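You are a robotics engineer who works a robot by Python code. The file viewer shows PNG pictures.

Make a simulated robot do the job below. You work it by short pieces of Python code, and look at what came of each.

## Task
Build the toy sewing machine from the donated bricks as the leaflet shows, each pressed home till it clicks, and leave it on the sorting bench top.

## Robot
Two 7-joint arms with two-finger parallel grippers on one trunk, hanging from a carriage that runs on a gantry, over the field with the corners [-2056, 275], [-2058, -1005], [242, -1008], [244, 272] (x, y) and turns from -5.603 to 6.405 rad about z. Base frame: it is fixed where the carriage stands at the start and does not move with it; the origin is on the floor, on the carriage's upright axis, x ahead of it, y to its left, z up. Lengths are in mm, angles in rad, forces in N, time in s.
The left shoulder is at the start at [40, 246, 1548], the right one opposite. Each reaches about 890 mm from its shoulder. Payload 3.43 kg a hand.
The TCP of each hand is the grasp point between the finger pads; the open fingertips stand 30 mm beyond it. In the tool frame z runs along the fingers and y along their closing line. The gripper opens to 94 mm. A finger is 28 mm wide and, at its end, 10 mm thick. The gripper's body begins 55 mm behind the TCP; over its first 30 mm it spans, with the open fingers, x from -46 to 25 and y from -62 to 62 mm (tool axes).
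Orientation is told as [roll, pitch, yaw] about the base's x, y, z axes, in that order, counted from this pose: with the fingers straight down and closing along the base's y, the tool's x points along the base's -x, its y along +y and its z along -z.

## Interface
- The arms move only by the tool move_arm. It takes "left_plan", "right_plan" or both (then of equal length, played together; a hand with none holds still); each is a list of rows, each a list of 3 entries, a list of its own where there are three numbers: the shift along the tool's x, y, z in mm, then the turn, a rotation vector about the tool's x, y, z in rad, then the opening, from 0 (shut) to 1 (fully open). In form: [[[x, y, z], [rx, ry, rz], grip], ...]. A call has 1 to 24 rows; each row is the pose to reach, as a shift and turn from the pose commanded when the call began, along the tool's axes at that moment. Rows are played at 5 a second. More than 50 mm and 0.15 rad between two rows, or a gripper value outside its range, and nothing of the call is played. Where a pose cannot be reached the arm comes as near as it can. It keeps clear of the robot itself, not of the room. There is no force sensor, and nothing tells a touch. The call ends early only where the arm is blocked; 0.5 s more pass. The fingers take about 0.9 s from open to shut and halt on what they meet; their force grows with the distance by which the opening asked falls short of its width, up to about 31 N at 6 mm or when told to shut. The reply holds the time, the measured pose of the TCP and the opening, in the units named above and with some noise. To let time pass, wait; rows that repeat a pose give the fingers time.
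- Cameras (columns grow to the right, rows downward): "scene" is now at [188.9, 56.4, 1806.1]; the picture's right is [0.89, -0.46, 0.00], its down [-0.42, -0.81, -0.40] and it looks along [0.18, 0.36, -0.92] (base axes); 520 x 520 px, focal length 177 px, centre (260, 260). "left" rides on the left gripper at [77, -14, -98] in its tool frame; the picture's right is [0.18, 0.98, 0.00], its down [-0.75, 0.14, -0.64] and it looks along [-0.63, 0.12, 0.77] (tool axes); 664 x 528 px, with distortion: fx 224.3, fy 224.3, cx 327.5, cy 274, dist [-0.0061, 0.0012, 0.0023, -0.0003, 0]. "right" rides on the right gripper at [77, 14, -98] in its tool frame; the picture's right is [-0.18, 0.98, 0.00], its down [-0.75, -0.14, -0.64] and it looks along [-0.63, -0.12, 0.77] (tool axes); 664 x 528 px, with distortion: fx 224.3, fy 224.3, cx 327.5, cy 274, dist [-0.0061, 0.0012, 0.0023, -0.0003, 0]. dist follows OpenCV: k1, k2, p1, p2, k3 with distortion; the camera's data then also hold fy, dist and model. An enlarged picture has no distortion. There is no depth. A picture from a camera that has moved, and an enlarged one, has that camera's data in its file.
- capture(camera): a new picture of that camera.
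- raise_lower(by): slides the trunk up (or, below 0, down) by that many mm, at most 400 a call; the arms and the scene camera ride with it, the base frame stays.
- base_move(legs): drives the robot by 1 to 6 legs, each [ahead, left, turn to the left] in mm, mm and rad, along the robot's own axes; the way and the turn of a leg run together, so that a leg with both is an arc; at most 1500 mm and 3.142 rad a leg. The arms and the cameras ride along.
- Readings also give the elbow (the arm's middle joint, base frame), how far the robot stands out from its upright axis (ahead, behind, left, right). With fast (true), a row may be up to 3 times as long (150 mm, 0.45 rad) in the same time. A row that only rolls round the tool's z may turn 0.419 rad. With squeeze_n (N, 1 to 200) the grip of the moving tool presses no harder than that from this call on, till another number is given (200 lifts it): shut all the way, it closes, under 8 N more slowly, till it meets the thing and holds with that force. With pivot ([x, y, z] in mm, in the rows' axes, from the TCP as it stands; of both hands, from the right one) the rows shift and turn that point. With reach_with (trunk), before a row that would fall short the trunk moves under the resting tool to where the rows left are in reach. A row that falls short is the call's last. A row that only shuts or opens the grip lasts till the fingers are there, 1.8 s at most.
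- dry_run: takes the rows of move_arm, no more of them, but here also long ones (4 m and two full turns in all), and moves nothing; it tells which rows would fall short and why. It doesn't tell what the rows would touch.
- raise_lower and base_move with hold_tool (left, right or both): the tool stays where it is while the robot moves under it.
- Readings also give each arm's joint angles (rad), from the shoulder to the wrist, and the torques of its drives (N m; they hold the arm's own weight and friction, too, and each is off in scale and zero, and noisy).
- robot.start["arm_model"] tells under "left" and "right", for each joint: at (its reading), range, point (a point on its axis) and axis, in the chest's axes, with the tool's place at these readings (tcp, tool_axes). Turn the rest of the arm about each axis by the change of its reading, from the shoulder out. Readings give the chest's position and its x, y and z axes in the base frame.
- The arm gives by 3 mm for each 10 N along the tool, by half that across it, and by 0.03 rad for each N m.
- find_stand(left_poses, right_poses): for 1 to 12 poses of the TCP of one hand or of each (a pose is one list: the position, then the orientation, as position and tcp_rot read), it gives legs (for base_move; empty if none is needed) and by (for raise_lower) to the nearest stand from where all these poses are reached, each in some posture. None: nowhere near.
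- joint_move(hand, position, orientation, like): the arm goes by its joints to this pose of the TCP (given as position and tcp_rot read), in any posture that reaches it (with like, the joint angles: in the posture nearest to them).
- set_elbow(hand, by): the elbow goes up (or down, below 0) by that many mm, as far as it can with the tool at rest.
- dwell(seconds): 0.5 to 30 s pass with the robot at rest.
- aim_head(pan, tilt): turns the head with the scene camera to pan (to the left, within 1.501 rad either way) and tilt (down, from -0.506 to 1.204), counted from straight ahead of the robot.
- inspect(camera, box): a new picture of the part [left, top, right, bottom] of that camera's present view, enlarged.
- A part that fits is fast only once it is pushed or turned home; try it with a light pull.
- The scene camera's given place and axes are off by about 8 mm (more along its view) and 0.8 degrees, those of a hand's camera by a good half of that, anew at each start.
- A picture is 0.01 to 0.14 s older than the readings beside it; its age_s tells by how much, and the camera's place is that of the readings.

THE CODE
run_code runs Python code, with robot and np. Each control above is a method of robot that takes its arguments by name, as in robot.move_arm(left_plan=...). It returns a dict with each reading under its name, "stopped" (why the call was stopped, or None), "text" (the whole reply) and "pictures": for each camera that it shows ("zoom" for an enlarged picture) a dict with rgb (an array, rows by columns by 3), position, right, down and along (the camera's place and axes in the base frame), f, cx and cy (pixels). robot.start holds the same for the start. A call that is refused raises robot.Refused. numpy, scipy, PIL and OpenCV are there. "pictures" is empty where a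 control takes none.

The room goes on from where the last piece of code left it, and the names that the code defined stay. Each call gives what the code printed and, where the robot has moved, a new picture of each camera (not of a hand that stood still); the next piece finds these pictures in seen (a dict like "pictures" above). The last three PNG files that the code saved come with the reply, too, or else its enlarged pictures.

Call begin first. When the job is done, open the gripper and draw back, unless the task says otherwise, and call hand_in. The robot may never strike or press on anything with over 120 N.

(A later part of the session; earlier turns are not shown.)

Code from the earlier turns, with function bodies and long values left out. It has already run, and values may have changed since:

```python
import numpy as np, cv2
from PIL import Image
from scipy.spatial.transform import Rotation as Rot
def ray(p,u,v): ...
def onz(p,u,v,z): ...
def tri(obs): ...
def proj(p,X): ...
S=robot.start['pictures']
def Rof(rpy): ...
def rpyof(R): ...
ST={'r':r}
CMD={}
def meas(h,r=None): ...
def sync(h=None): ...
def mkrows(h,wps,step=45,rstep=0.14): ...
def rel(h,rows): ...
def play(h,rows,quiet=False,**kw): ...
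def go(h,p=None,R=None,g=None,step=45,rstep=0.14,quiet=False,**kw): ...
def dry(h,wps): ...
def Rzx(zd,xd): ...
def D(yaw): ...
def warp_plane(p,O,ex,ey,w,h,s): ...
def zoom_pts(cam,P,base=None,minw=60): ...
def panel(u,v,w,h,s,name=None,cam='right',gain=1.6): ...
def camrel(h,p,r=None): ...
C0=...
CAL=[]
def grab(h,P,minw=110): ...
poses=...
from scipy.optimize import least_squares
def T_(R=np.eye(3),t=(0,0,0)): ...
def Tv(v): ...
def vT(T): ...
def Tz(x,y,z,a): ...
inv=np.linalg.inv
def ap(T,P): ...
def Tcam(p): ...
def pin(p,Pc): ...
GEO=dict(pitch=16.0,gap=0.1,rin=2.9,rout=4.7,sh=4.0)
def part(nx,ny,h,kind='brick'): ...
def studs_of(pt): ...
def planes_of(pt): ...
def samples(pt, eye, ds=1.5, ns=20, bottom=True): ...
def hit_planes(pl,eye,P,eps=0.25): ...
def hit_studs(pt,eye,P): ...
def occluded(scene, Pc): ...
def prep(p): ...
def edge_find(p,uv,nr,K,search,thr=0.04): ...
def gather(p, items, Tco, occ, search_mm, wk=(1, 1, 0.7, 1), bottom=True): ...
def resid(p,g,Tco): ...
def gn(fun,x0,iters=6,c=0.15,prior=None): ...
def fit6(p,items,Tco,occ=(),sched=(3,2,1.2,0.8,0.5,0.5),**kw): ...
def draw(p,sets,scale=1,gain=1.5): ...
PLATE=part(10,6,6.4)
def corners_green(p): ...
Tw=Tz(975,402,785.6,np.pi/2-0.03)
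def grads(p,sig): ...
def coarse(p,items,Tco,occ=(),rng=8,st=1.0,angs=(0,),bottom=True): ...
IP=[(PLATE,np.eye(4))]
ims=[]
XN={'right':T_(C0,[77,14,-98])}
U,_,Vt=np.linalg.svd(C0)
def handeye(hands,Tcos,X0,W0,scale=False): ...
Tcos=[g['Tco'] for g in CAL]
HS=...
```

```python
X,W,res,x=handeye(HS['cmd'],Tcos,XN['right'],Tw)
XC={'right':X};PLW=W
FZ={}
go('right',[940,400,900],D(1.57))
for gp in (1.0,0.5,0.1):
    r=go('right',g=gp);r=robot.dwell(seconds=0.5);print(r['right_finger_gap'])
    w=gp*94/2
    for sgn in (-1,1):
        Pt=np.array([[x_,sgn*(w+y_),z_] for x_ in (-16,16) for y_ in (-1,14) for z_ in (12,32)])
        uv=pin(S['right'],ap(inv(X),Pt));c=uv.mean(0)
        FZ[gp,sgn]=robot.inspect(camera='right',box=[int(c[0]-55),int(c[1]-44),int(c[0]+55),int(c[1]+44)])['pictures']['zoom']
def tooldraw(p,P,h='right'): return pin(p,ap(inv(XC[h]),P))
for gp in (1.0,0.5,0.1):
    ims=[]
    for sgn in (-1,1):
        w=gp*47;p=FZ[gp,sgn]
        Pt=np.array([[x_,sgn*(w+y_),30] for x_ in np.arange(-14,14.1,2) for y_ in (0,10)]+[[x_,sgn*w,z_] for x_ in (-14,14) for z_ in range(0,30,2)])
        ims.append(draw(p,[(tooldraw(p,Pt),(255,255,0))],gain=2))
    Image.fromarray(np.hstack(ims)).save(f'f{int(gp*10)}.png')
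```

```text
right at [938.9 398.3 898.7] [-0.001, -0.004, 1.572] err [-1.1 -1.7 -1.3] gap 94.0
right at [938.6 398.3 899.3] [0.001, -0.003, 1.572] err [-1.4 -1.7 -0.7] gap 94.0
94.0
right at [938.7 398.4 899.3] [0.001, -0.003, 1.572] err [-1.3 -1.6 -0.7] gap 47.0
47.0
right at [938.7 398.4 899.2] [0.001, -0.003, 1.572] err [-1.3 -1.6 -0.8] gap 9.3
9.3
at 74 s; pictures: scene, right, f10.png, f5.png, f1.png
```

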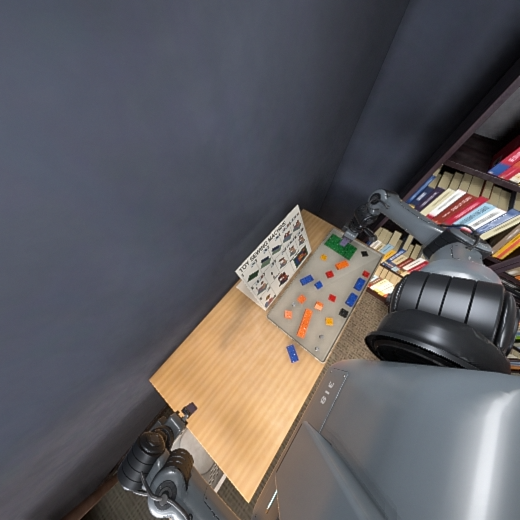

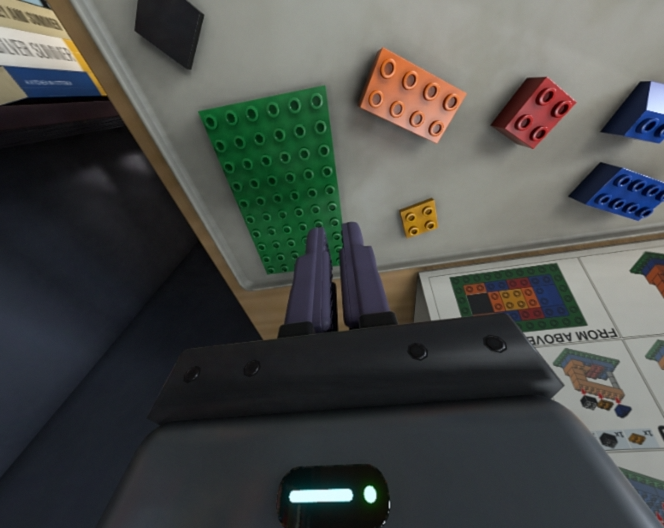

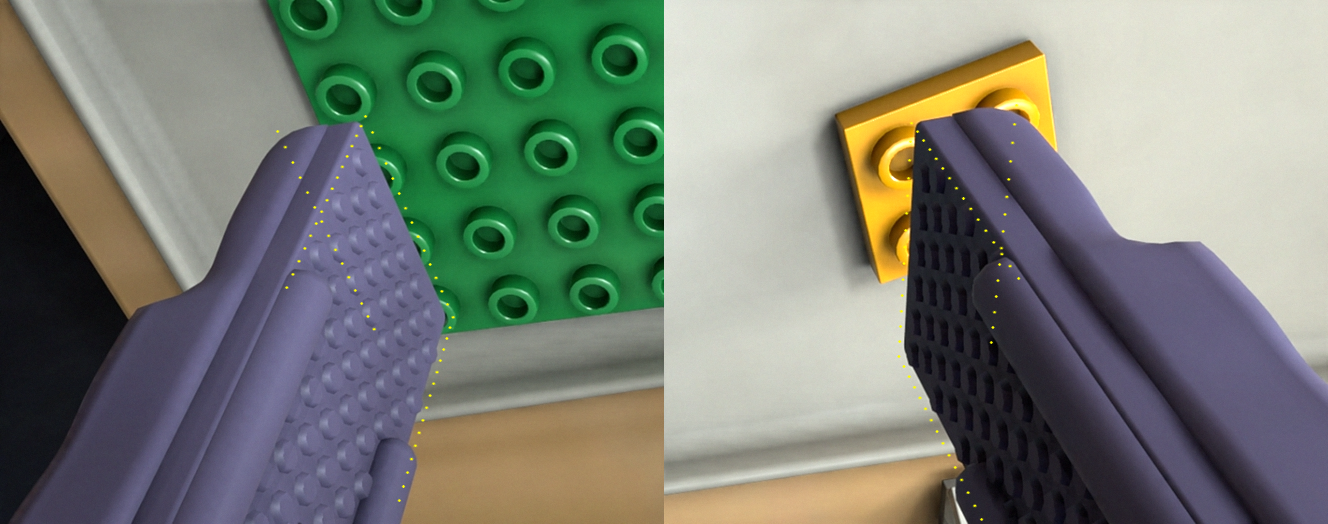

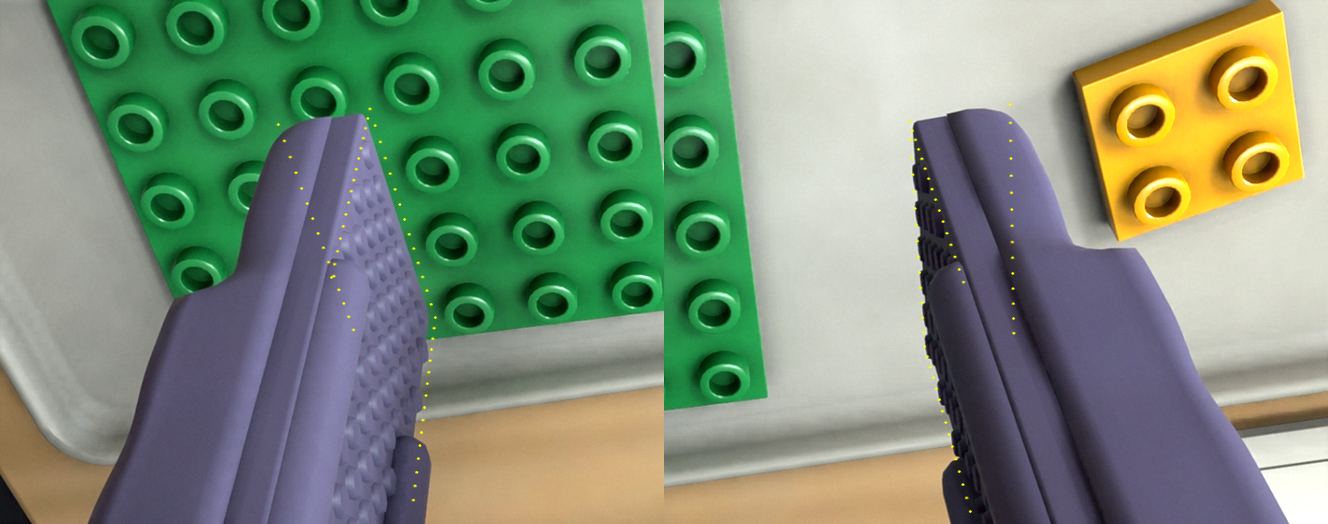

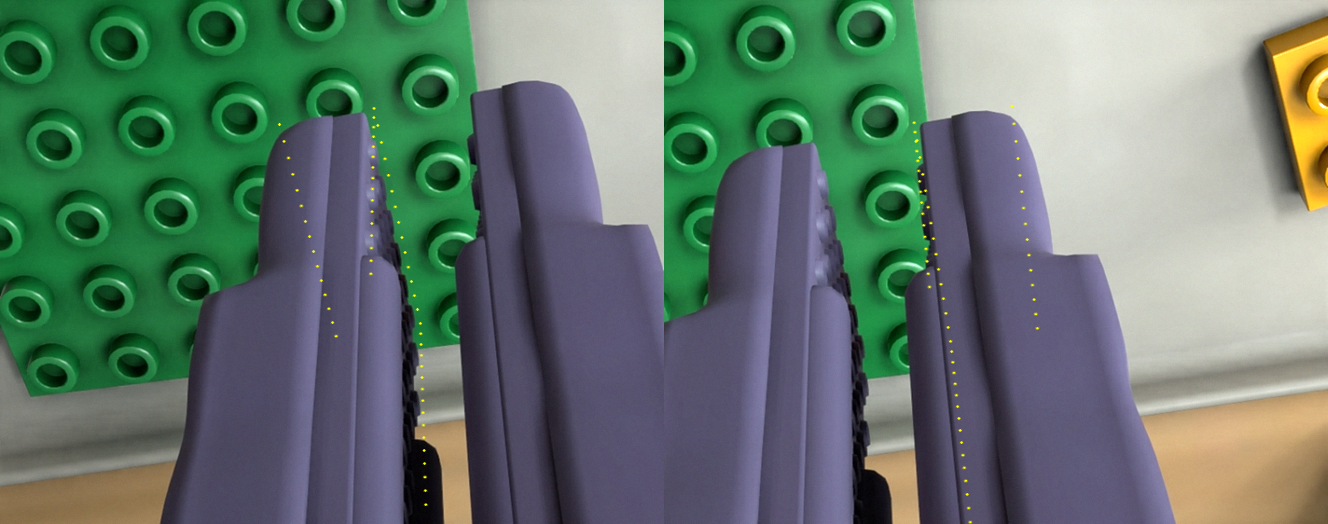

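```python
def ftri(obs):
    def f(x): return np.concatenate([tooldraw(FZ[gp,s],[[x[0],s*(gp*47+x[1])+x[3],x[2]]])[0]-(u,v) for gp,s,u,v in obs])
    s=least_squares(f,[14,0,30,0]);return s.x,s.fun
print(ftri([(1.0,-1,359,123),(.5,-1,362,115),(.1,-1,364,113),(1.0,1,254,123),(.5,1,252,122),(.1,1,257,123)]))
print(ftri([(1.0,-1,444,325),(1.0,1,242,347),(.5,-1,428,338)]))
print(ftri([(1.0,-1,296,270),(.5,-1,335,260),(.1,-1,366,256),(1.0,1,342,260),(.5,1,298,263),(.1,1,271,266)]))
print(ftri([(1.0,-1,135,309),(.5,-1,175,299),(.1,-1,206,295),(1.0,1,536,243),(.5,1,473,250),(.1,1,434,255)]))
```

```text
(array([13.54,  0.91, 30.31, -0.19]), array([-0.82, -2.75, -0.61, -1.86,  0.55, -0.32, -0.08,  1.89,  0.24,  1.43,  0.67,  1.35]))
(array([-14.36,   1.02,  29.42,  -0.17]), array([ -0.16,  -1.07,   2.08,  13.81,  -2.03, -13.49]))
(array([13.1 ,  0.62,  4.24, -0.05]), array([ 0.91, -1.62, -1.27, -1.13,  0.  ,  0.12,  0.84,  0.79, -0.36,  0.35, -0.14,  1.34]))
(array([14.21, 14.38,  0.39, -0.19]), array([ 1.25, -2.19, -1.73, -1.41, -0.01,  0.03,  0.88,  2.06,  0.35,  0.15, -0.79,  1.  ]))
at 74 s; pictures: none, as the robot has not moved
```

```python
TIP=30.3
def boxpl(lo,hi): return [(np.eye(3)[k],hi[k]) for k in range(3)]+[(-np.eye(3)[k],-lo[k]) for k in range(3)]
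def fingers(h,gap):
    w=gap/2;Ti=inv(XC[h]);o=[]
    for lo,hi in [((-15.2,w-0.6,-60),(14.6,w+11.5,31)),((-15.5,w-2.2,-60),(15.5,w+20,4.8))]:
        o.append((boxpl(lo,hi),Ti));o.append((boxpl((lo[0],-hi[1],lo[2]),(hi[0],-lo[1],hi[2])),Ti))
    o.append((boxpl((-46,-62,-85),(25,62,-55)),Ti))
    return o
def Hc(h): return T_(CMD[h][1],CMD[h][0])
def gapof(h): return ST['r'][h+'_finger_gap']
BASEP={'right':S['right'],'left':S['left']}
def shot(h,Pw,minw=110,pad=2):
    Tc=Hc(h)@XC[h];uv=pin(BASEP[h],ap(inv(Tc),Pw))
    l,t=uv.min(0)-pad;rr,b=uv.max(0)+pad;c=np.array([(l+rr)/2,(t+b)/2])
    w=min(max(rr-l,(b-t)*664/524,minw),660);hh=w*524/664
    c=np.clip(c,[w/2,hh/2],[664-w/2,528-hh/2])
    p=robot.inspect(camera=h,box=[int(c[0]-w/2),int(c[1]-hh/2),int(c[0]+w/2),int(c[1]+hh/2)])['pictures']['zoom']
    p['H']=Hc(h);p['Tc']=Tc;p['occ']=fingers(h,gapof(h));p['hand']=h
    return p
def bbox(items,Tw,m=3):
    o=[]
    for pt,T in items:
        a=pt['nx']*8+m;b=pt['ny']*8+m
        o.append(ap(Tw@T,[[x,y,zz] for x in (-a,a) for y in (-b,b) for zz in (0,pt['h']+4.5)]))
    return np.vstack(o)
def fitw(ps,items,Tw,free=(0,1,2,5),sched=(1.5,1.2,.8,.6,.5),occw=(),bottom=True,zsig=None):
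    # fit a pose in the world over one or more pictures; free: which of x,y,z,rx,ry,rz (object axes)
    if isinstance(ps,dict): ps=[ps]
    free=list(free);scl=np.array([1,1,1,.02,.02,.02])
    def dT(x):
        v=np.zeros(6);v[free]=x;return Tv(v*scl)
    for s in sched:
        gs=[(p,gather(p,items,inv(p['Tc'])@Tw,p['occ']+[(pt,inv(p['Tc'])@T) for pt,T in occw],s,bottom=bottom)) for p in ps]
        gs=[(p,g) for p,g in gs if g is not None]
        w=np.concatenate([g['w'] for p,g in gs])
        x=gn(lambda x:(np.concatenate([resid(p,g,inv(p['Tc'])@Tw@dT(x)) for p,g in gs]),w),np.zeros(len(free)),c=max(0.12,s/4),iters=4)
        Tw=Tw@dT(x)
    r_=np.concatenate([resid(p,g,inv(p['Tc'])@Tw) for p,g in gs])
    q=float(np.mean((np.abs(r_)<0.25)&(w>0)))
    return Tw,q,gs
def yawof(T): return float(np.arctan2(T[1,0],T[0,0]))
def xyza(T): return np.r_[T[:3,3],yawof(T)]
def fmt(T):
    e=Rot.from_matrix(T[:3,:3]).as_euler('xyz');return '[%.2f %.2f %.2f | %.4f %.4f %.4f]'%(*T[:3,3],*e)
def overlay(p,sets,name=None,gain=1.6,scale=1):
    o=[]
    for items,Tw,col,occw in sets:
        g=gather(p,items,inv(p['Tc'])@Tw,p['occ']+[(pt,inv(p['Tc'])@T) for pt,T in occw],0.3)
        if g is not None: o.append((g['uv0'],col))
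    im=draw(p,o,gain=gain,scale=scale)
    if name: Image.fromarray(im).save(name)
    return im
PLW=Tz(*xyza(PLW))
go('right',[PLW[0,3],PLW[1,3],880],D(yawof(PLW)),g=1.0)
go('right',[PLW[0,3],PLW[1,3],835],step=20);ST['r']=robot.dwell(seconds=0.5)
p=shot('right',bbox(IP,PLW))
T1,q,gs=fitw(p,IP,PLW,free=range(6));print(fmt(T1),q,fmt(PLW))
print('in tool',fmt(inv(p['H'])@T1))
overlay(p,[(IP,T1,(255,0,0),[])],'o.png');
```

```text
right at [983.5 397.5 878.8] [0.006, 0.002, 1.541] err [ 0.53 -0.52 -1.2 ] gap 93.5
right at [981.3 395.9 833.8] [0.006, 0.001, 1.54] err [-1.67 -2.12 -1.2 ] gap 93.5
[982.81 398.42 783.83 | -0.0143 0.0007 1.5378] 0.12968299711815562 [982.97 398.02 783.98 | 0.0000 0.0000 1.5395]
in tool [-0.40 0.17 51.17 | 3.1273 -0.0007 -3.1400]
at 77 s; pictures: scene, right, o.png
```

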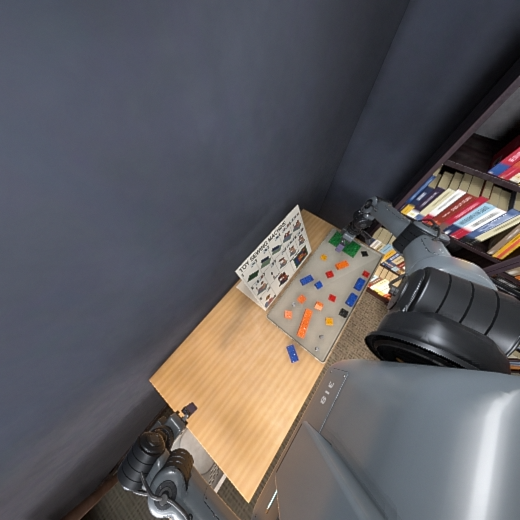

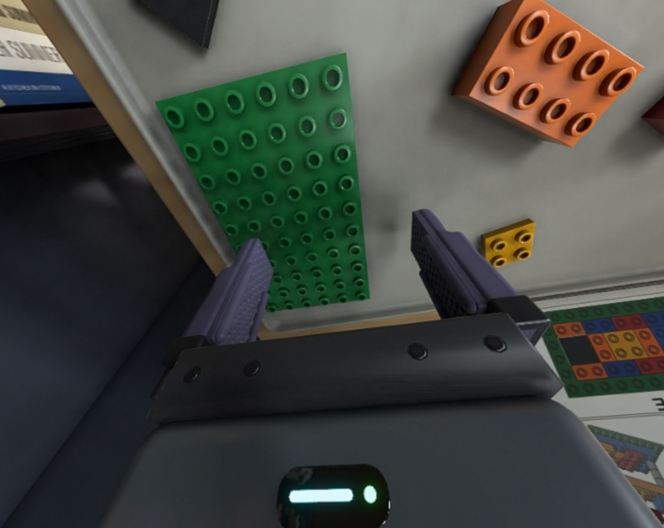

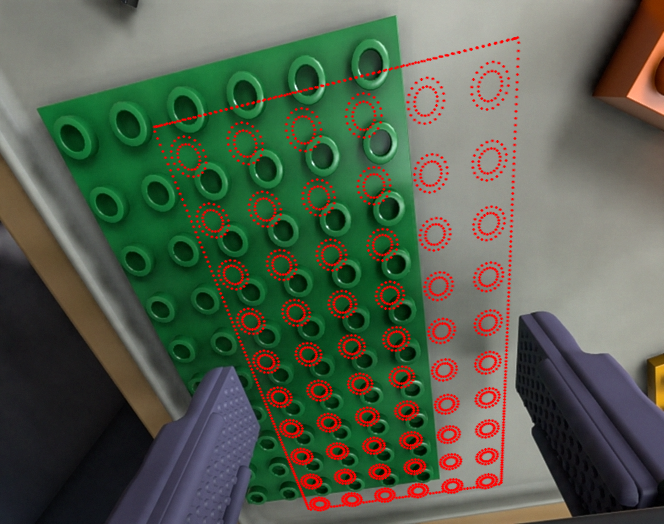

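```python
def pw(p,H,h='right'):
    T=H@XC[h];q=dict(p);q['position']=T[:3,3];q['right']=T[:3,0];q['down']=T[:3,1];q['along']=T[:3,2];return q
def ortho(p,x0,x1,y0,y1,zz,s=2):
    return warp_plane(p,np.array([x0,y1,zz]),np.array([1.,0,0]),np.array([0,-1.,0]),x1-x0,y1-y0,s)
now=pw(seen['right'],Hc('right'))
print(seen['right']['position'],now['position'],ST['r']['robot x, y, heading'],ST['r']['chest position'])
a=ortho(pw(CAL[0]['b'],CAL[0]['cmd']),820,1120,220,540,790);b=ortho(pw(CAL[9]['b'],CAL[9]['cmd']),820,1120,220,540,790);c=ortho(now,820,1120,220,540,790)
Image.fromarray(np.hstack([a,b,c])).save('o.png')
```

```text
[966.3 320.7 933.3] [971.72 321.15 929.16] [234.4, 215.5, 1.574] [236.8, 219.8, 1399.9]
at 77 s; pictures: o.png
```

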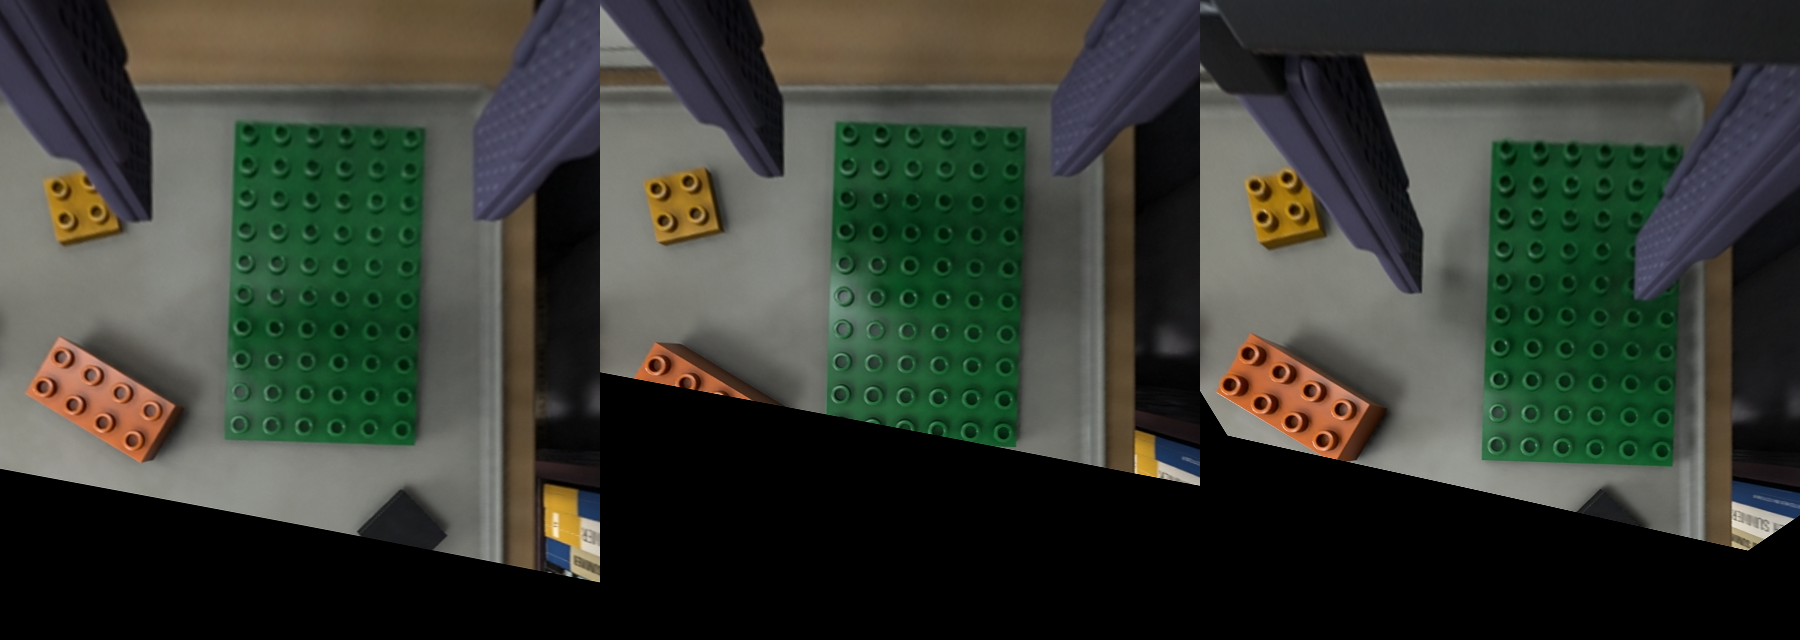

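```python
p0=dict(FZ[0.1,-1]);p0['Tc']=T_(D(1.57),[940,400,900])@XC['right'];p0['occ']=fingers('right',9.3)
Ta,q,_=fitw(p0,IP,PLW);print('at 74 s',fmt(Ta),q)
ST['r']=robot.dwell(seconds=1.0)
G=Tz(1011.5,388,784,1.54)
p=shot('right',bbox(IP,G))
T1,s=coarse(p,IP,inv(p['Tc'])@G,p['occ'],rng=5,angs=(-.02,-.01,0,.01,.02))
T1,q,gs=fitw(p,IP,p['Tc']@T1,free=range(6));print(fmt(T1),q)
overlay(p,[(IP,T1,(255,0,0),[])],'o.png');print(ST['r']['text'])
```

```text
at 74 s [982.56 397.85 783.82 | 0.0000 0.0000 1.5388] 0.9764359351988218
[1011.02 388.16 783.64 | -0.0069 -0.0027 1.5374] 0.8839395177768696
time_s: 78.0
left_position: [-40.5, 496.9, 915.9]
left_tcp_rot: [0.0, 0.001, 1.574]
left_finger_gap: 94.0
left_joint angles: [-0.459, -0.014, 0.068, 2.178, 0.117, -1.721, -0.183]
left_joint torques: [3.51, 1.15, -0.47, 8.74, -0.03, 0.0, -0.09]
left_elbow: [-6.5, 136.1, 1084.6]
right_position: [981.5, 395.8, 834.1]
right_tcp_rot: [0.005, 0.003, 1.542]
right_finger_gap: 93.5
right_joint angles: [-0.248, 1.031, 0.199, 0.709, -1.117, -0.267, 0.555]
right_joint torques: [4.34, 21.42, 10.43, 3.18, -0.12, 0.16, -0.12]
right_elbow: [775.6, 247.2, 1229.4]
trunk travel left (down, up): [-632.0, 149.0]
robot x, y, heading: [234.4, 215.5, 1.574]
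stands out: [324.0, 145.0, 339.0, 816.0]
chest position: [236.8, 219.8, 1399.9]
chest axes: [[-0.0013, 1.0, 0.0], [-1.0, -0.0013, 0.0], [0.0, 0.0, 1.0]]
head pan, tilt: [-0.899, 1.098]
at 78 s; pictures: scene, o.png
```

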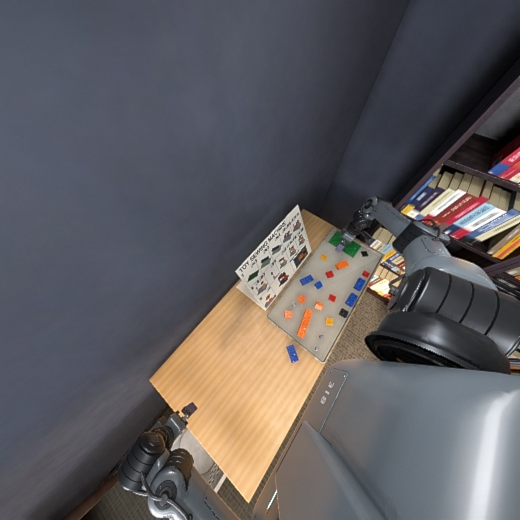

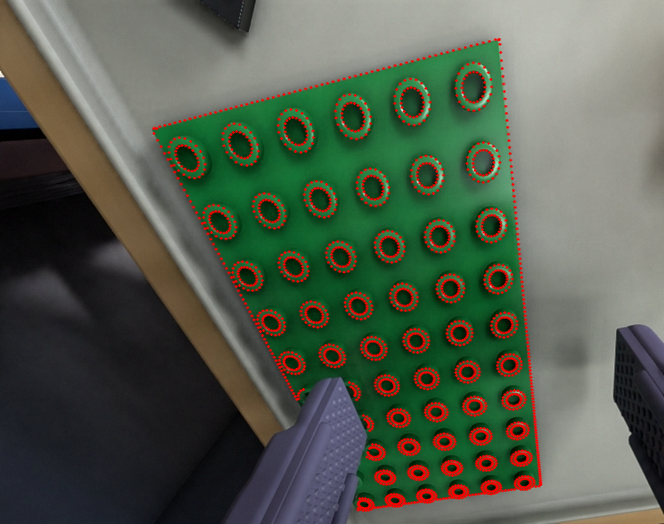

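```python
PLW=Tz(*xyza(T1))
ims=[]
for k in (1,2,3,4,5,6,8):
    q=pw(CAL[k]['b'],CAL[k]['cmd']);print(k,q['position'])
    ims.append(ortho(q,1045,1100,300,520,790,s=4))
Image.fromarray(np.clip(np.hstack(ims)*1.5,0,255).astype(np.uint8)).save('o.png')
z1=shot('right',[[1050,300,784],[1085,300,784],[1050,360,784],[1085,360,795]])
Image.fromarray(draw(z1,[])).save('o2.png')
```

```text
1 [991.59 344.11 974.16]
2 [920.1  365.03 984.16]
3 [902.82 408.84 994.16]
4 [927.56 451.52 984.16]
5 [ 883.65  385.63 1039.16]
6 [825.54 387.84 951.99]
8 [893.67 312.85 977.34]
at 78 s; pictures: o.png, o2.png
```

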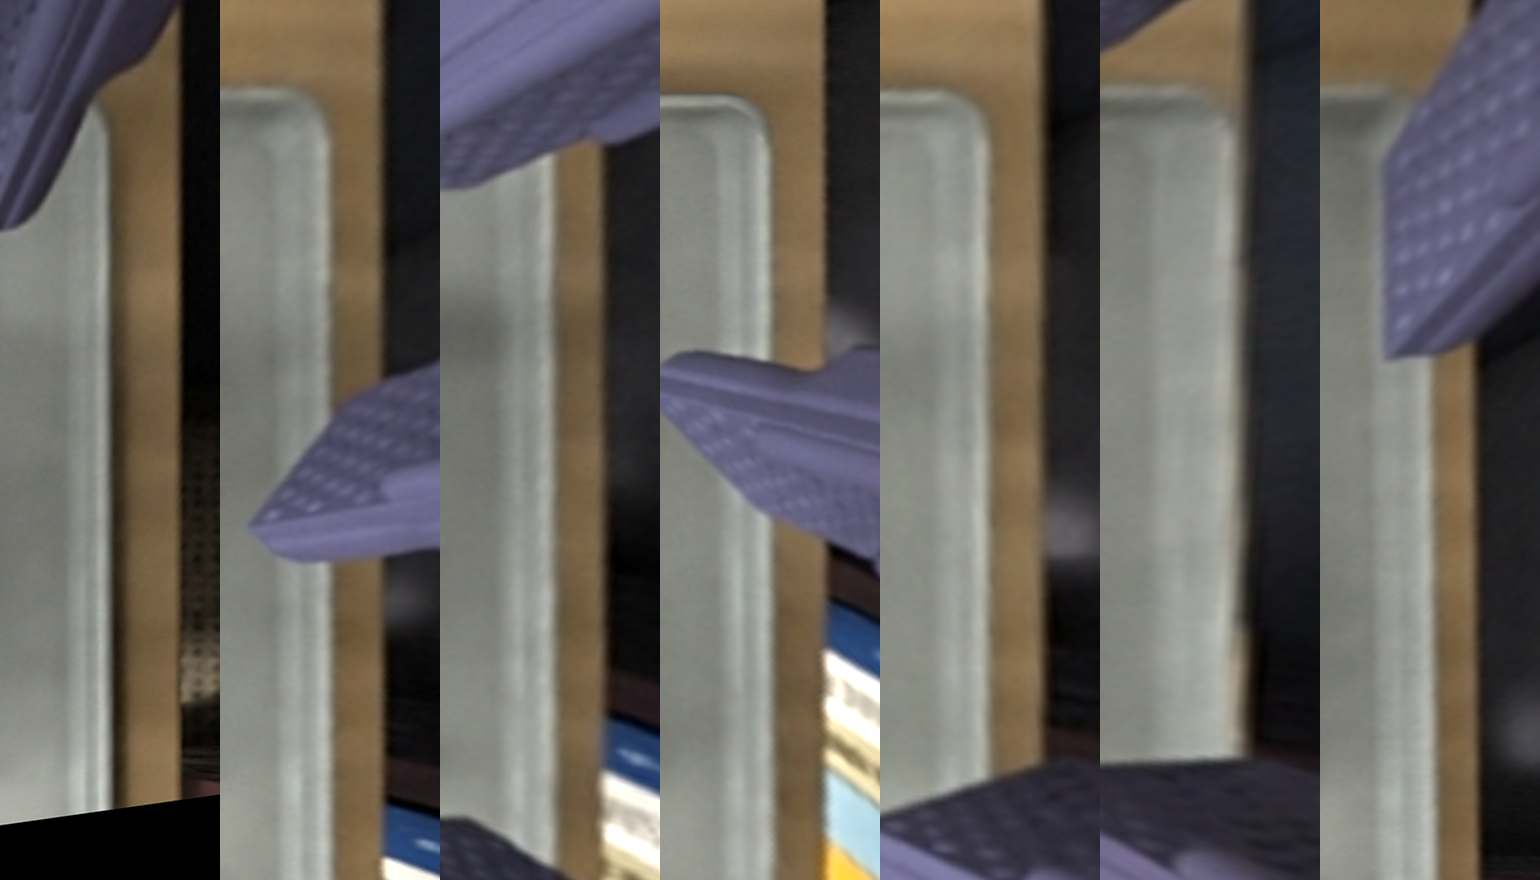

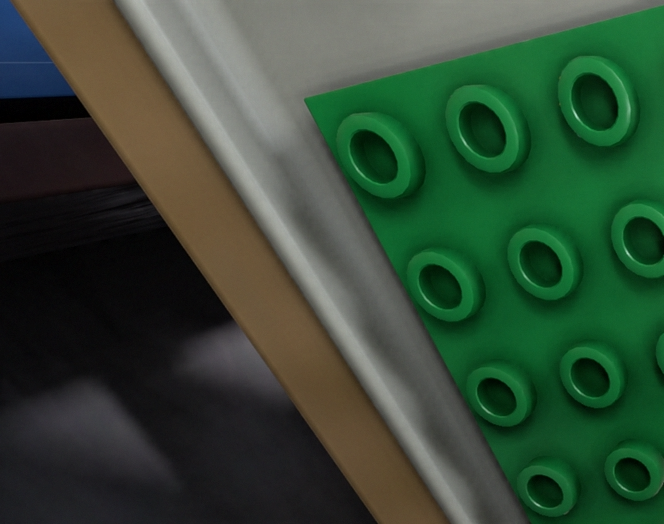

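```python
go('right',[1000,388,845],g=1.0)
go('right',g=0.0)
go('right',[1011,388,835])
go('right',[1011,388,823.6],step=4)
print(ST['r']['right_joint torques'])
go('right',[981,392,823.6],step=5)
go('right',[981,392,845],step=10)
go('right',g=1.0);ST['r']=robot.dwell(seconds=0.5)
def locate(h,items,G,rng=6,angs=(-.04,-.02,0,.02,.04),free=(0,1,5),occw=(),minw=110,name=None,st=1.0):
    p=shot(h,bbox(items,G,m=rng),minw=minw)
    T1,s=coarse(p,items,inv(p['Tc'])@G,p['occ']+[(pt,inv(p['Tc'])@T) for pt,T in occw],rng=rng,angs=angs,st=st)
    T1,q,gs=fitw(p,items,p['Tc']@T1,free=free,occw=occw)
    if name: overlay(p,[(items,T1,(255,0,255),occw)],name)
    return T1,q,p
T1,q,p=locate('right',IP,Tz(982,392,783.8,1.538),free=range(6),name='o.png');print(fmt(T1),q)
```

```text
right at [999.2 386.6 844.9] [0.008, 0.002, 1.542] err [-0.8 -1.4 -0.1] gap 93.5
right at [999.7 386.2 845. ] [0.002, -0.003, 1.54] err [-0.3 -1.8  0. ] gap 0.0
right at [1010.   385.9  834.7] [0.004, -0.003, 1.54] err [-1.  -2.1 -0.3] gap 0.0
right at [1010.6  386.5  824.5] [0.002, -0.003, 1.54] err [-0.4 -1.5  0.9] gap 0.0
[5.17, 19.79, 5.02, 2.42, 0.86, 0.04, -0.19]
right at [981.9 391.3 824.4] [-0.001, -0.004, 1.542] err [ 0.9 -0.7  0.8] gap 0.0
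right at [979.9 392.5 844.2] [0.001, -0.004, 1.542] err [-1.1  0.5 -0.8] gap 0.0
right at [979.5 392.7 844.2] [0.001, -0.004, 1.542] err [-1.5  0.7 -0.8] gap 93.6
[985.17 389.51 783.95 | -0.0018 0.0027 1.4841] 0.8747750989564591
at 86 s; pictures: scene, right, o.png
```

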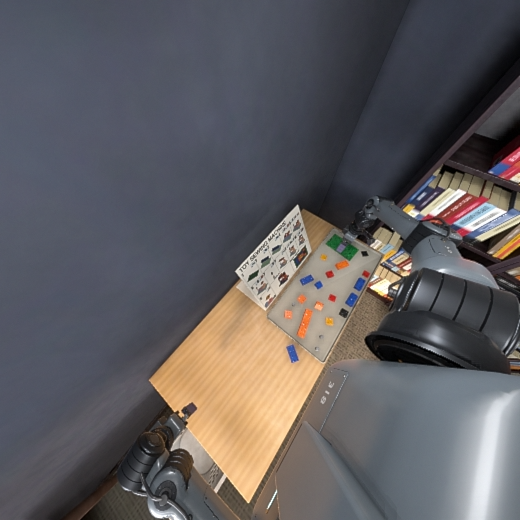

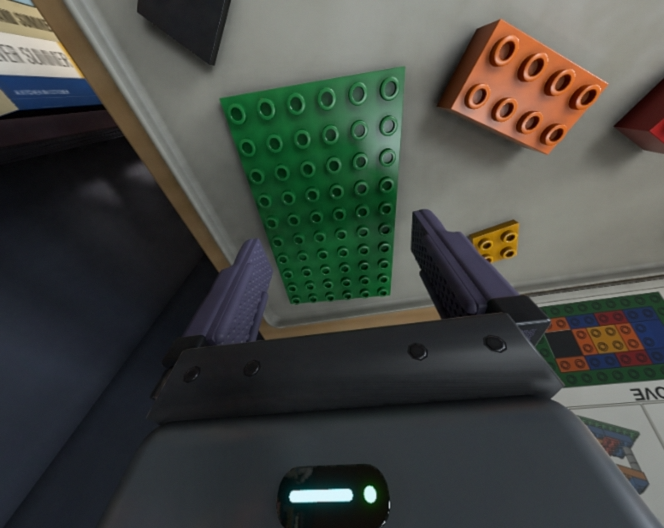

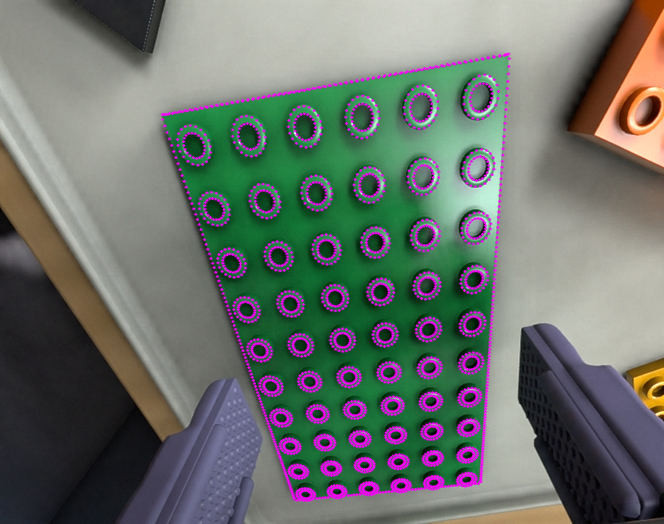

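```python
PLW=Tz(*xyza(T1))
go('right',[PLW[0,3],PLW[1,3],829],D(yawof(PLW)),step=10);ST['r']=robot.dwell(seconds=0.5)
T1,q,p=locate('right',IP,PLW,rng=3,angs=(0,),free=range(6));print(fmt(T1),q)
if q>0.7 and np.linalg.norm(T1[:2,3]-PLW[:2,3])<2:
    PLW=Tz(*xyza(T1))
    go('right',[PLW[0,3],PLW[1,3],820.6],D(yawof(PLW)),step=3);ST['r']=robot.dwell(seconds=0.5)
    T1,q,p=locate('right',IP,PLW,rng=3,angs=(0,),free=range(6),name='o.png');print(fmt(T1),q,'tool',fmt(inv(p['H'])@T1))
```

```text
right at [982.6 388.8 828.3] [0.001, -0.004, 1.489] err [-2.57 -0.71 -0.7 ] gap 93.6
[985.34 390.08 783.76 | -0.0025 0.0019 1.4801] 0.8691891891891892
right at [982.6 389.5 820.8] [0.0, -0.001, 1.482] err [-2.74 -0.58  0.2 ] gap 93.6
[984.60 390.34 783.17 | -0.0008 0.0004 1.4858] 0.8651520703554415 tool [-0.19 0.76 37.43 | 3.1408 -0.0004 3.1359]
at 89 s; pictures: scene, right, o.png
```

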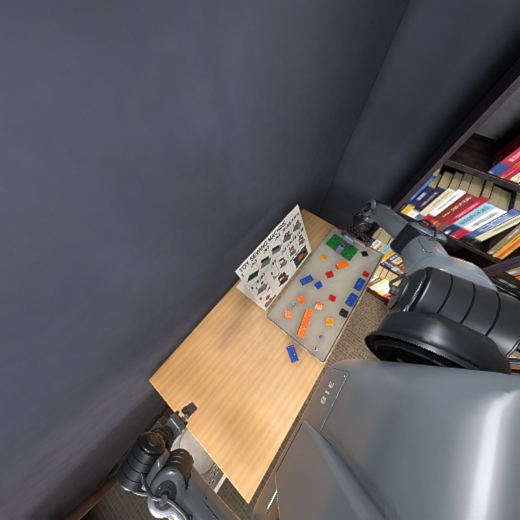

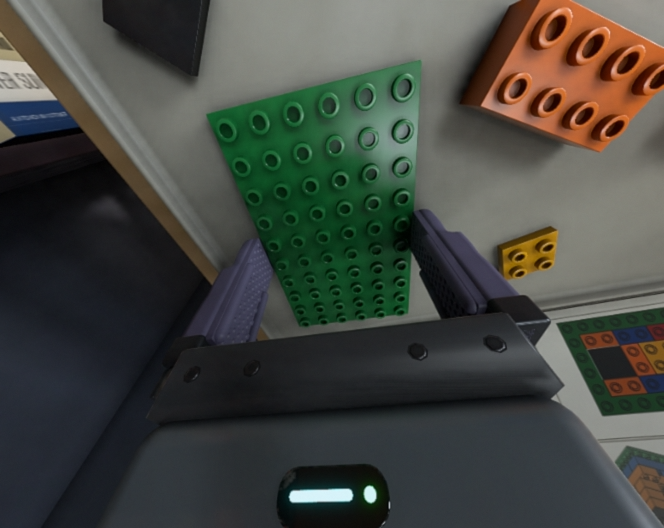

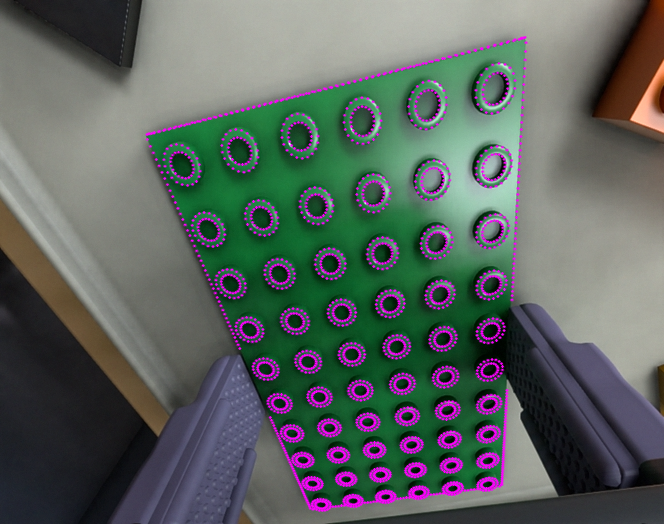

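```python
go('right',CMD['right'][0]+[-0.4,0,-0.5])
r=go('right',g=0.0,squeeze_n=25)
r=go('right',CMD['right'][0]+[0,0,12],step=4);ST['r']=robot.dwell(seconds=0.5)
G=PLW.copy();G[2,3]+=12
T1,q,p=locate('right',IP,G,rng=3,angs=(0,),free=range(6),name='o.png');print(fmt(T1),q,'tool',fmt(inv(p['H'])@T1))
```

```text
right at [982.6 389.5 820.7] [0.0, -0.001, 1.482] err [-2.34 -0.58  0.6 ] gap 93.6
right at [983.  389.8 820.9] [0.0, -0.001, 1.482] err [-1.94 -0.28  0.8 ] gap 88.7
right at [982.1 389.4 829.6] [0.0, -0.001, 1.482] err [-2.84 -0.68 -2.5 ] gap 88.7
[985.05 390.27 794.55 | -0.0008 0.0002 1.4852] 0.8672828096118299 tool [-0.20 -0.09 37.55 | 3.1408 -0.0002 3.1365]
at 92 s; pictures: scene, right, o.png
```

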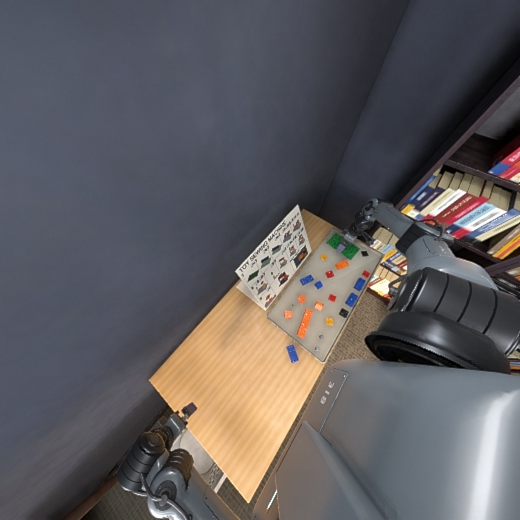

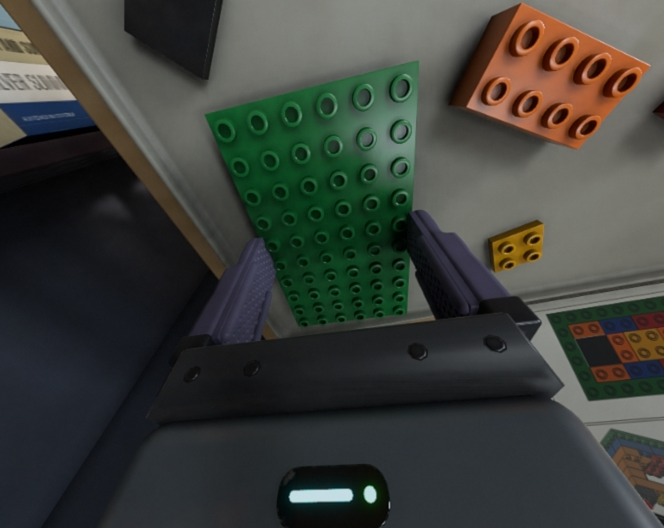

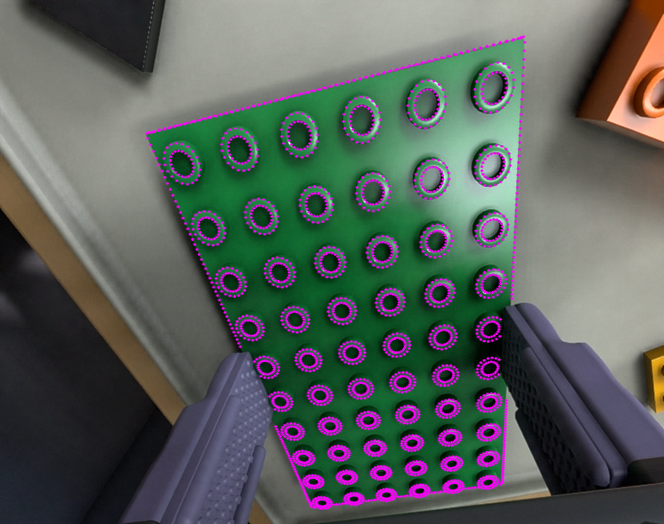

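```python
HELD=inv(p['H'])@T1
go('right',[985,390,880],step=15)
go('right',[700,340,880],D(1.0),step=25,rstep=0.08)
r=robot.base_move(legs=[[-110,0,0]],hold_tool='right');ST['r']=r;sync();print(r['stopped'],r['right_position'],r['robot x, y, heading'],r['left_position'])
print(dry('right',[([450,380,880],D(0.5)),([220,400,880],D(0)),([220,400,818],D(0))]))
```

```text
right at [983.  388.9 877.2] [0.0, -0.001, 1.482] err [-2.  -1.1 -2.8] gap 88.7
right at [696.8 340.9 881.5] [0.005, -0.003, 1.003] err [-3.2  0.9  1.5] gap 88.7
None [697.7, 339.2, 880.9] [233.6, 106.1, 1.574] [-40.0, 384.9, 915.4]
right hand would fall short: row 1, 2, 3 (row 1: joint 5, 7 at its end (1 is at the shoulder); short by 79.0 mm and 0.157 rad; another posture of the arm reaches the last pose; with reach_with the robot looks for a place from which the rows are in reach)
at 99 s; pictures: scene, right, left
```

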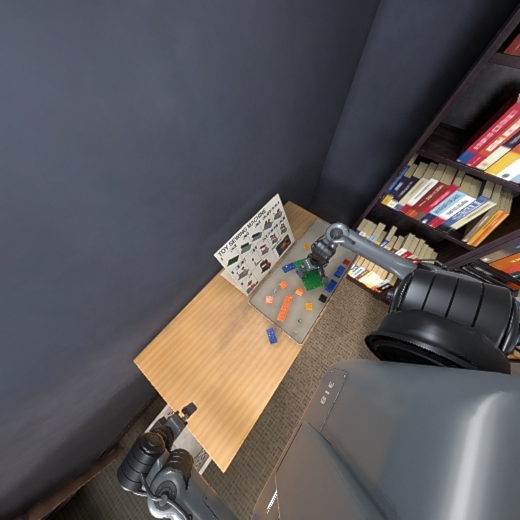

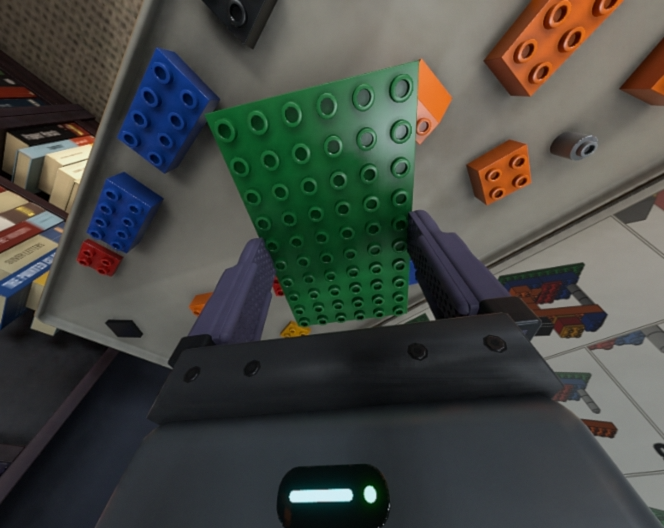

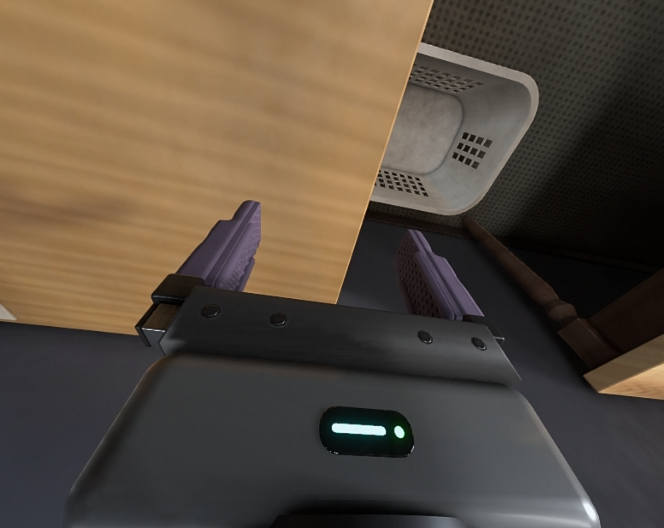

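```python
print(ST['r']['text'])
print(dry('right',[([450,380,880],D(1.8)),([220,400,880],D(2.6)),([220,400,880],D(3.14)),([220,400,818],D(3.14))]))
print(dry('right',[([450,380,880],D(1.57)),([220,400,880],D(1.57)),([220,400,818],D(1.57)),([220,400,930],D(1.57))]))
```

```text
time_s: 98.7
left_position: [-40.0, 384.9, 915.4]
left_tcp_rot: [0.0, 0.001, 1.574]
left_finger_gap: 94.0
left_joint angles: [-0.459, -0.014, 0.068, 2.182, 0.117, -1.723, -0.183]
left_joint torques: [3.88, 0.67, -0.58, 8.56, -0.07, -0.06, -0.06]
left_elbow: [-6.5, 26.5, 1084.6]
right_position: [697.7, 339.2, 880.9]
right_tcp_rot: [0.005, -0.003, 1.003]
right_finger_gap: 88.7
right_joint angles: [-0.529, 0.738, 0.339, 1.862, -1.443, -0.761, 2.011]
right_joint torques: [3.59, 11.92, 11.64, 6.77, -0.1, 0.18, -0.16]
right_elbow: [718.9, 51.9, 1174.0]
trunk travel left (down, up): [-632.0, 149.0]
robot x, y, heading: [233.6, 106.1, 1.574]
stands out: [324.0, 145.0, 339.0, 576.0]
chest position: [237.1, 108.1, 1397.6]
chest axes: [[-0.0013, 1.0, 0.0001], [-1.0, -0.0013, 0.0], [0.0, -0.0001, 1.0]]
head pan, tilt: [-0.899, 1.098]
every row is in reach
right hand would fall short: row 4 (row 4: joint 5, 7 at its end (1 is at the shoulder); short by 44.0 mm and 0.0 rad; another posture of the arm reaches the last pose; with reach_with the robot looks for a place from which the rows are in reach)
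at 99 s; pictures: scene
```

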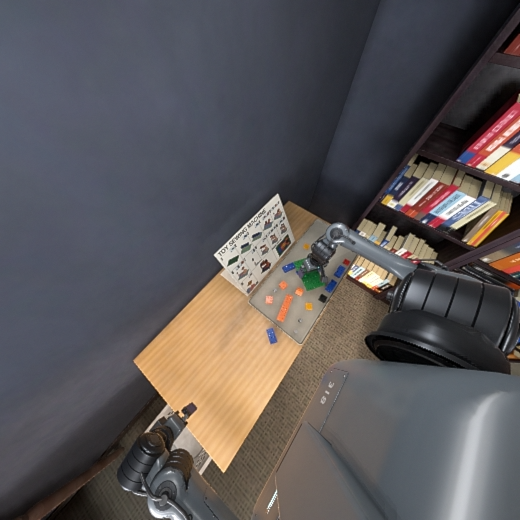

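```python
def trunk(by):
    r=robot.raise_lower(by=by);ST['r']=r
    for h in ('left','right'): CMD[h]=(CMD[h][0]+[0,0,by],CMD[h][1])
    if r['stopped']: print('STOPPED',r['stopped']);sync()
    print('chest',r['chest position'],'err',meas('right')[0]-CMD['right'][0])
    return r
CMD['right']=(np.array([700,340,880.]),D(1.0))
trunk(60)
go('right',[600,340,900],D(1.8),step=25,rstep=0.1)
r=go('right',[440,380,880],D(2.6),step=25,rstep=0.1);print(r['right_joint angles'],r['right_elbow'])
r=go('right',[300,400,880],D(np.pi),step=25,rstep=0.1);print(r['right_joint angles'],r['right_elbow'])
r=robot.aim_head(pan=-0.2,tilt=1.2)
```

```text
chest [236.3, 107.9, 1458.6] err [-2.7 -1.7  2.4]
right at [598.  339.3 903.1] [0.001, -0.005, 1.797] err [-2.  -0.7  3.1] gap 88.7
right at [438.3 377.6 882.3] [0.001, -0.004, 2.602] err [-1.7 -2.4  2.3] gap 88.7
[0.003, 0.593, -0.613, 1.813, -1.328, -1.077, 0.97] [657.3, 174.9, 1167.2]
right at [300.  397.3 882.6] [-0.005, -0.005, -3.14] err [ 0.  -2.7  2.6] gap 88.7
[0.246, 0.29, -0.881, 1.588, -1.435, -1.194, 0.712] [554.8, 249.0, 1140.3]
at 107 s; pictures: scene, right, left
```

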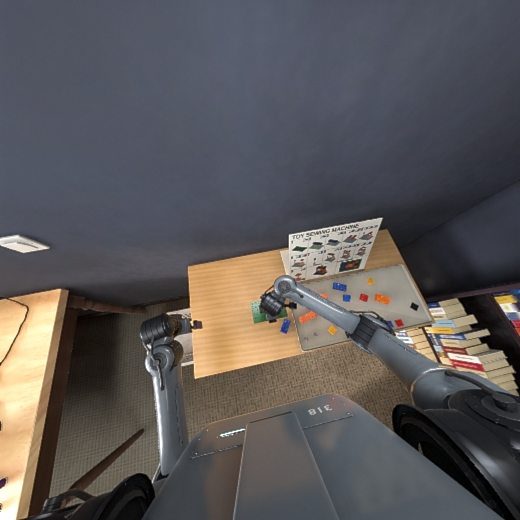

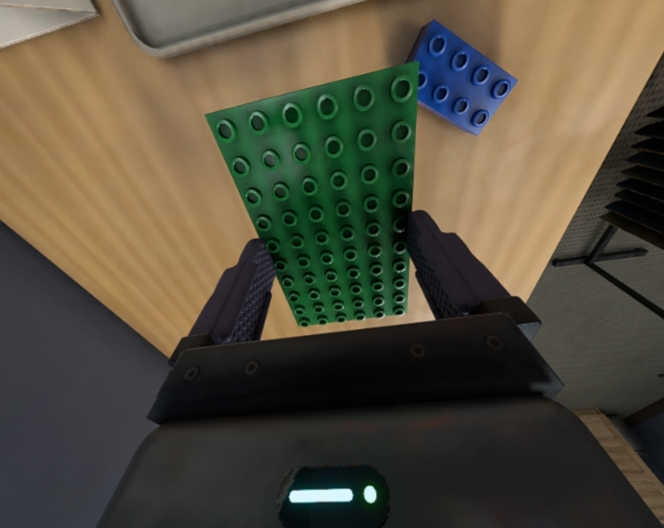

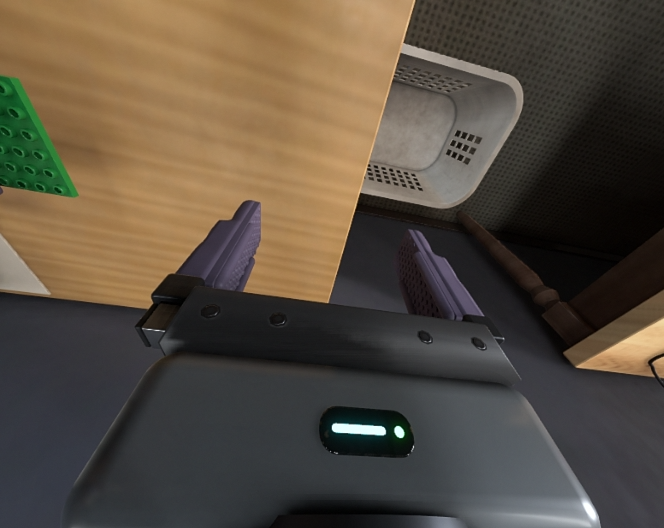

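```python
CMD['right']=(CMD['right'][0]+[0,-1,3.5],CMD['right'][1])
r=robot.set_elbow(hand='right',by=70);ST['r']=r;print(r['right_joint angles'],r['right_elbow'],r['right_position'],r['right_tcp_rot'])
r=go('right',[330,400,885]);ST['r']=robot.dwell(seconds=0.5)
b=pw(robot.capture(camera='right')['pictures']['right'],Hc('right'))
B24=part(4,2,19.2);IB=[(B24,np.eye(4))]
q0=pw(seen['right'],T_(D(np.pi),[300,399,883.5]))
pts=[onz(q0,u,v,805) for u,v in [(437,45),(501,88),(481,118)]];print(pts)
c=(pts[0]+pts[2])/2;a=np.arctan2(*(pts[1]-pts[0])[1::-1])
T1,q,p=locate('right',IB,Tz(c[0],c[1],781.5,a),rng=5,angs=(-.06,-.03,0,.03,.06),free=(0,1,2,5),occw=[(PLATE,Hc('right')@HELD)],name='o.png');print(fmt(T1),q)
```

```text
[0.693, 0.393, -1.52, 1.628, -1.236, -0.812, 1.068] [583.0, 357.4, 1211.6] [296.7, 398.5, 882.2] [-0.003, -0.006, 3.142]
right at [329.  399.8 882.9] [-0.004, -0.005, -3.143] err [-1.  -0.2 -2.1] gap 88.7
[array([385.3 , 328.14, 805.  ]), array([359.55, 288.57, 805.  ]), array([345.97, 296.77, 805.  ])]
[366.12 310.65 780.02 | 0.0000 0.0000 -2.1586] 0.8298850574712644
at 110 s; pictures: scene, right, o.png
```

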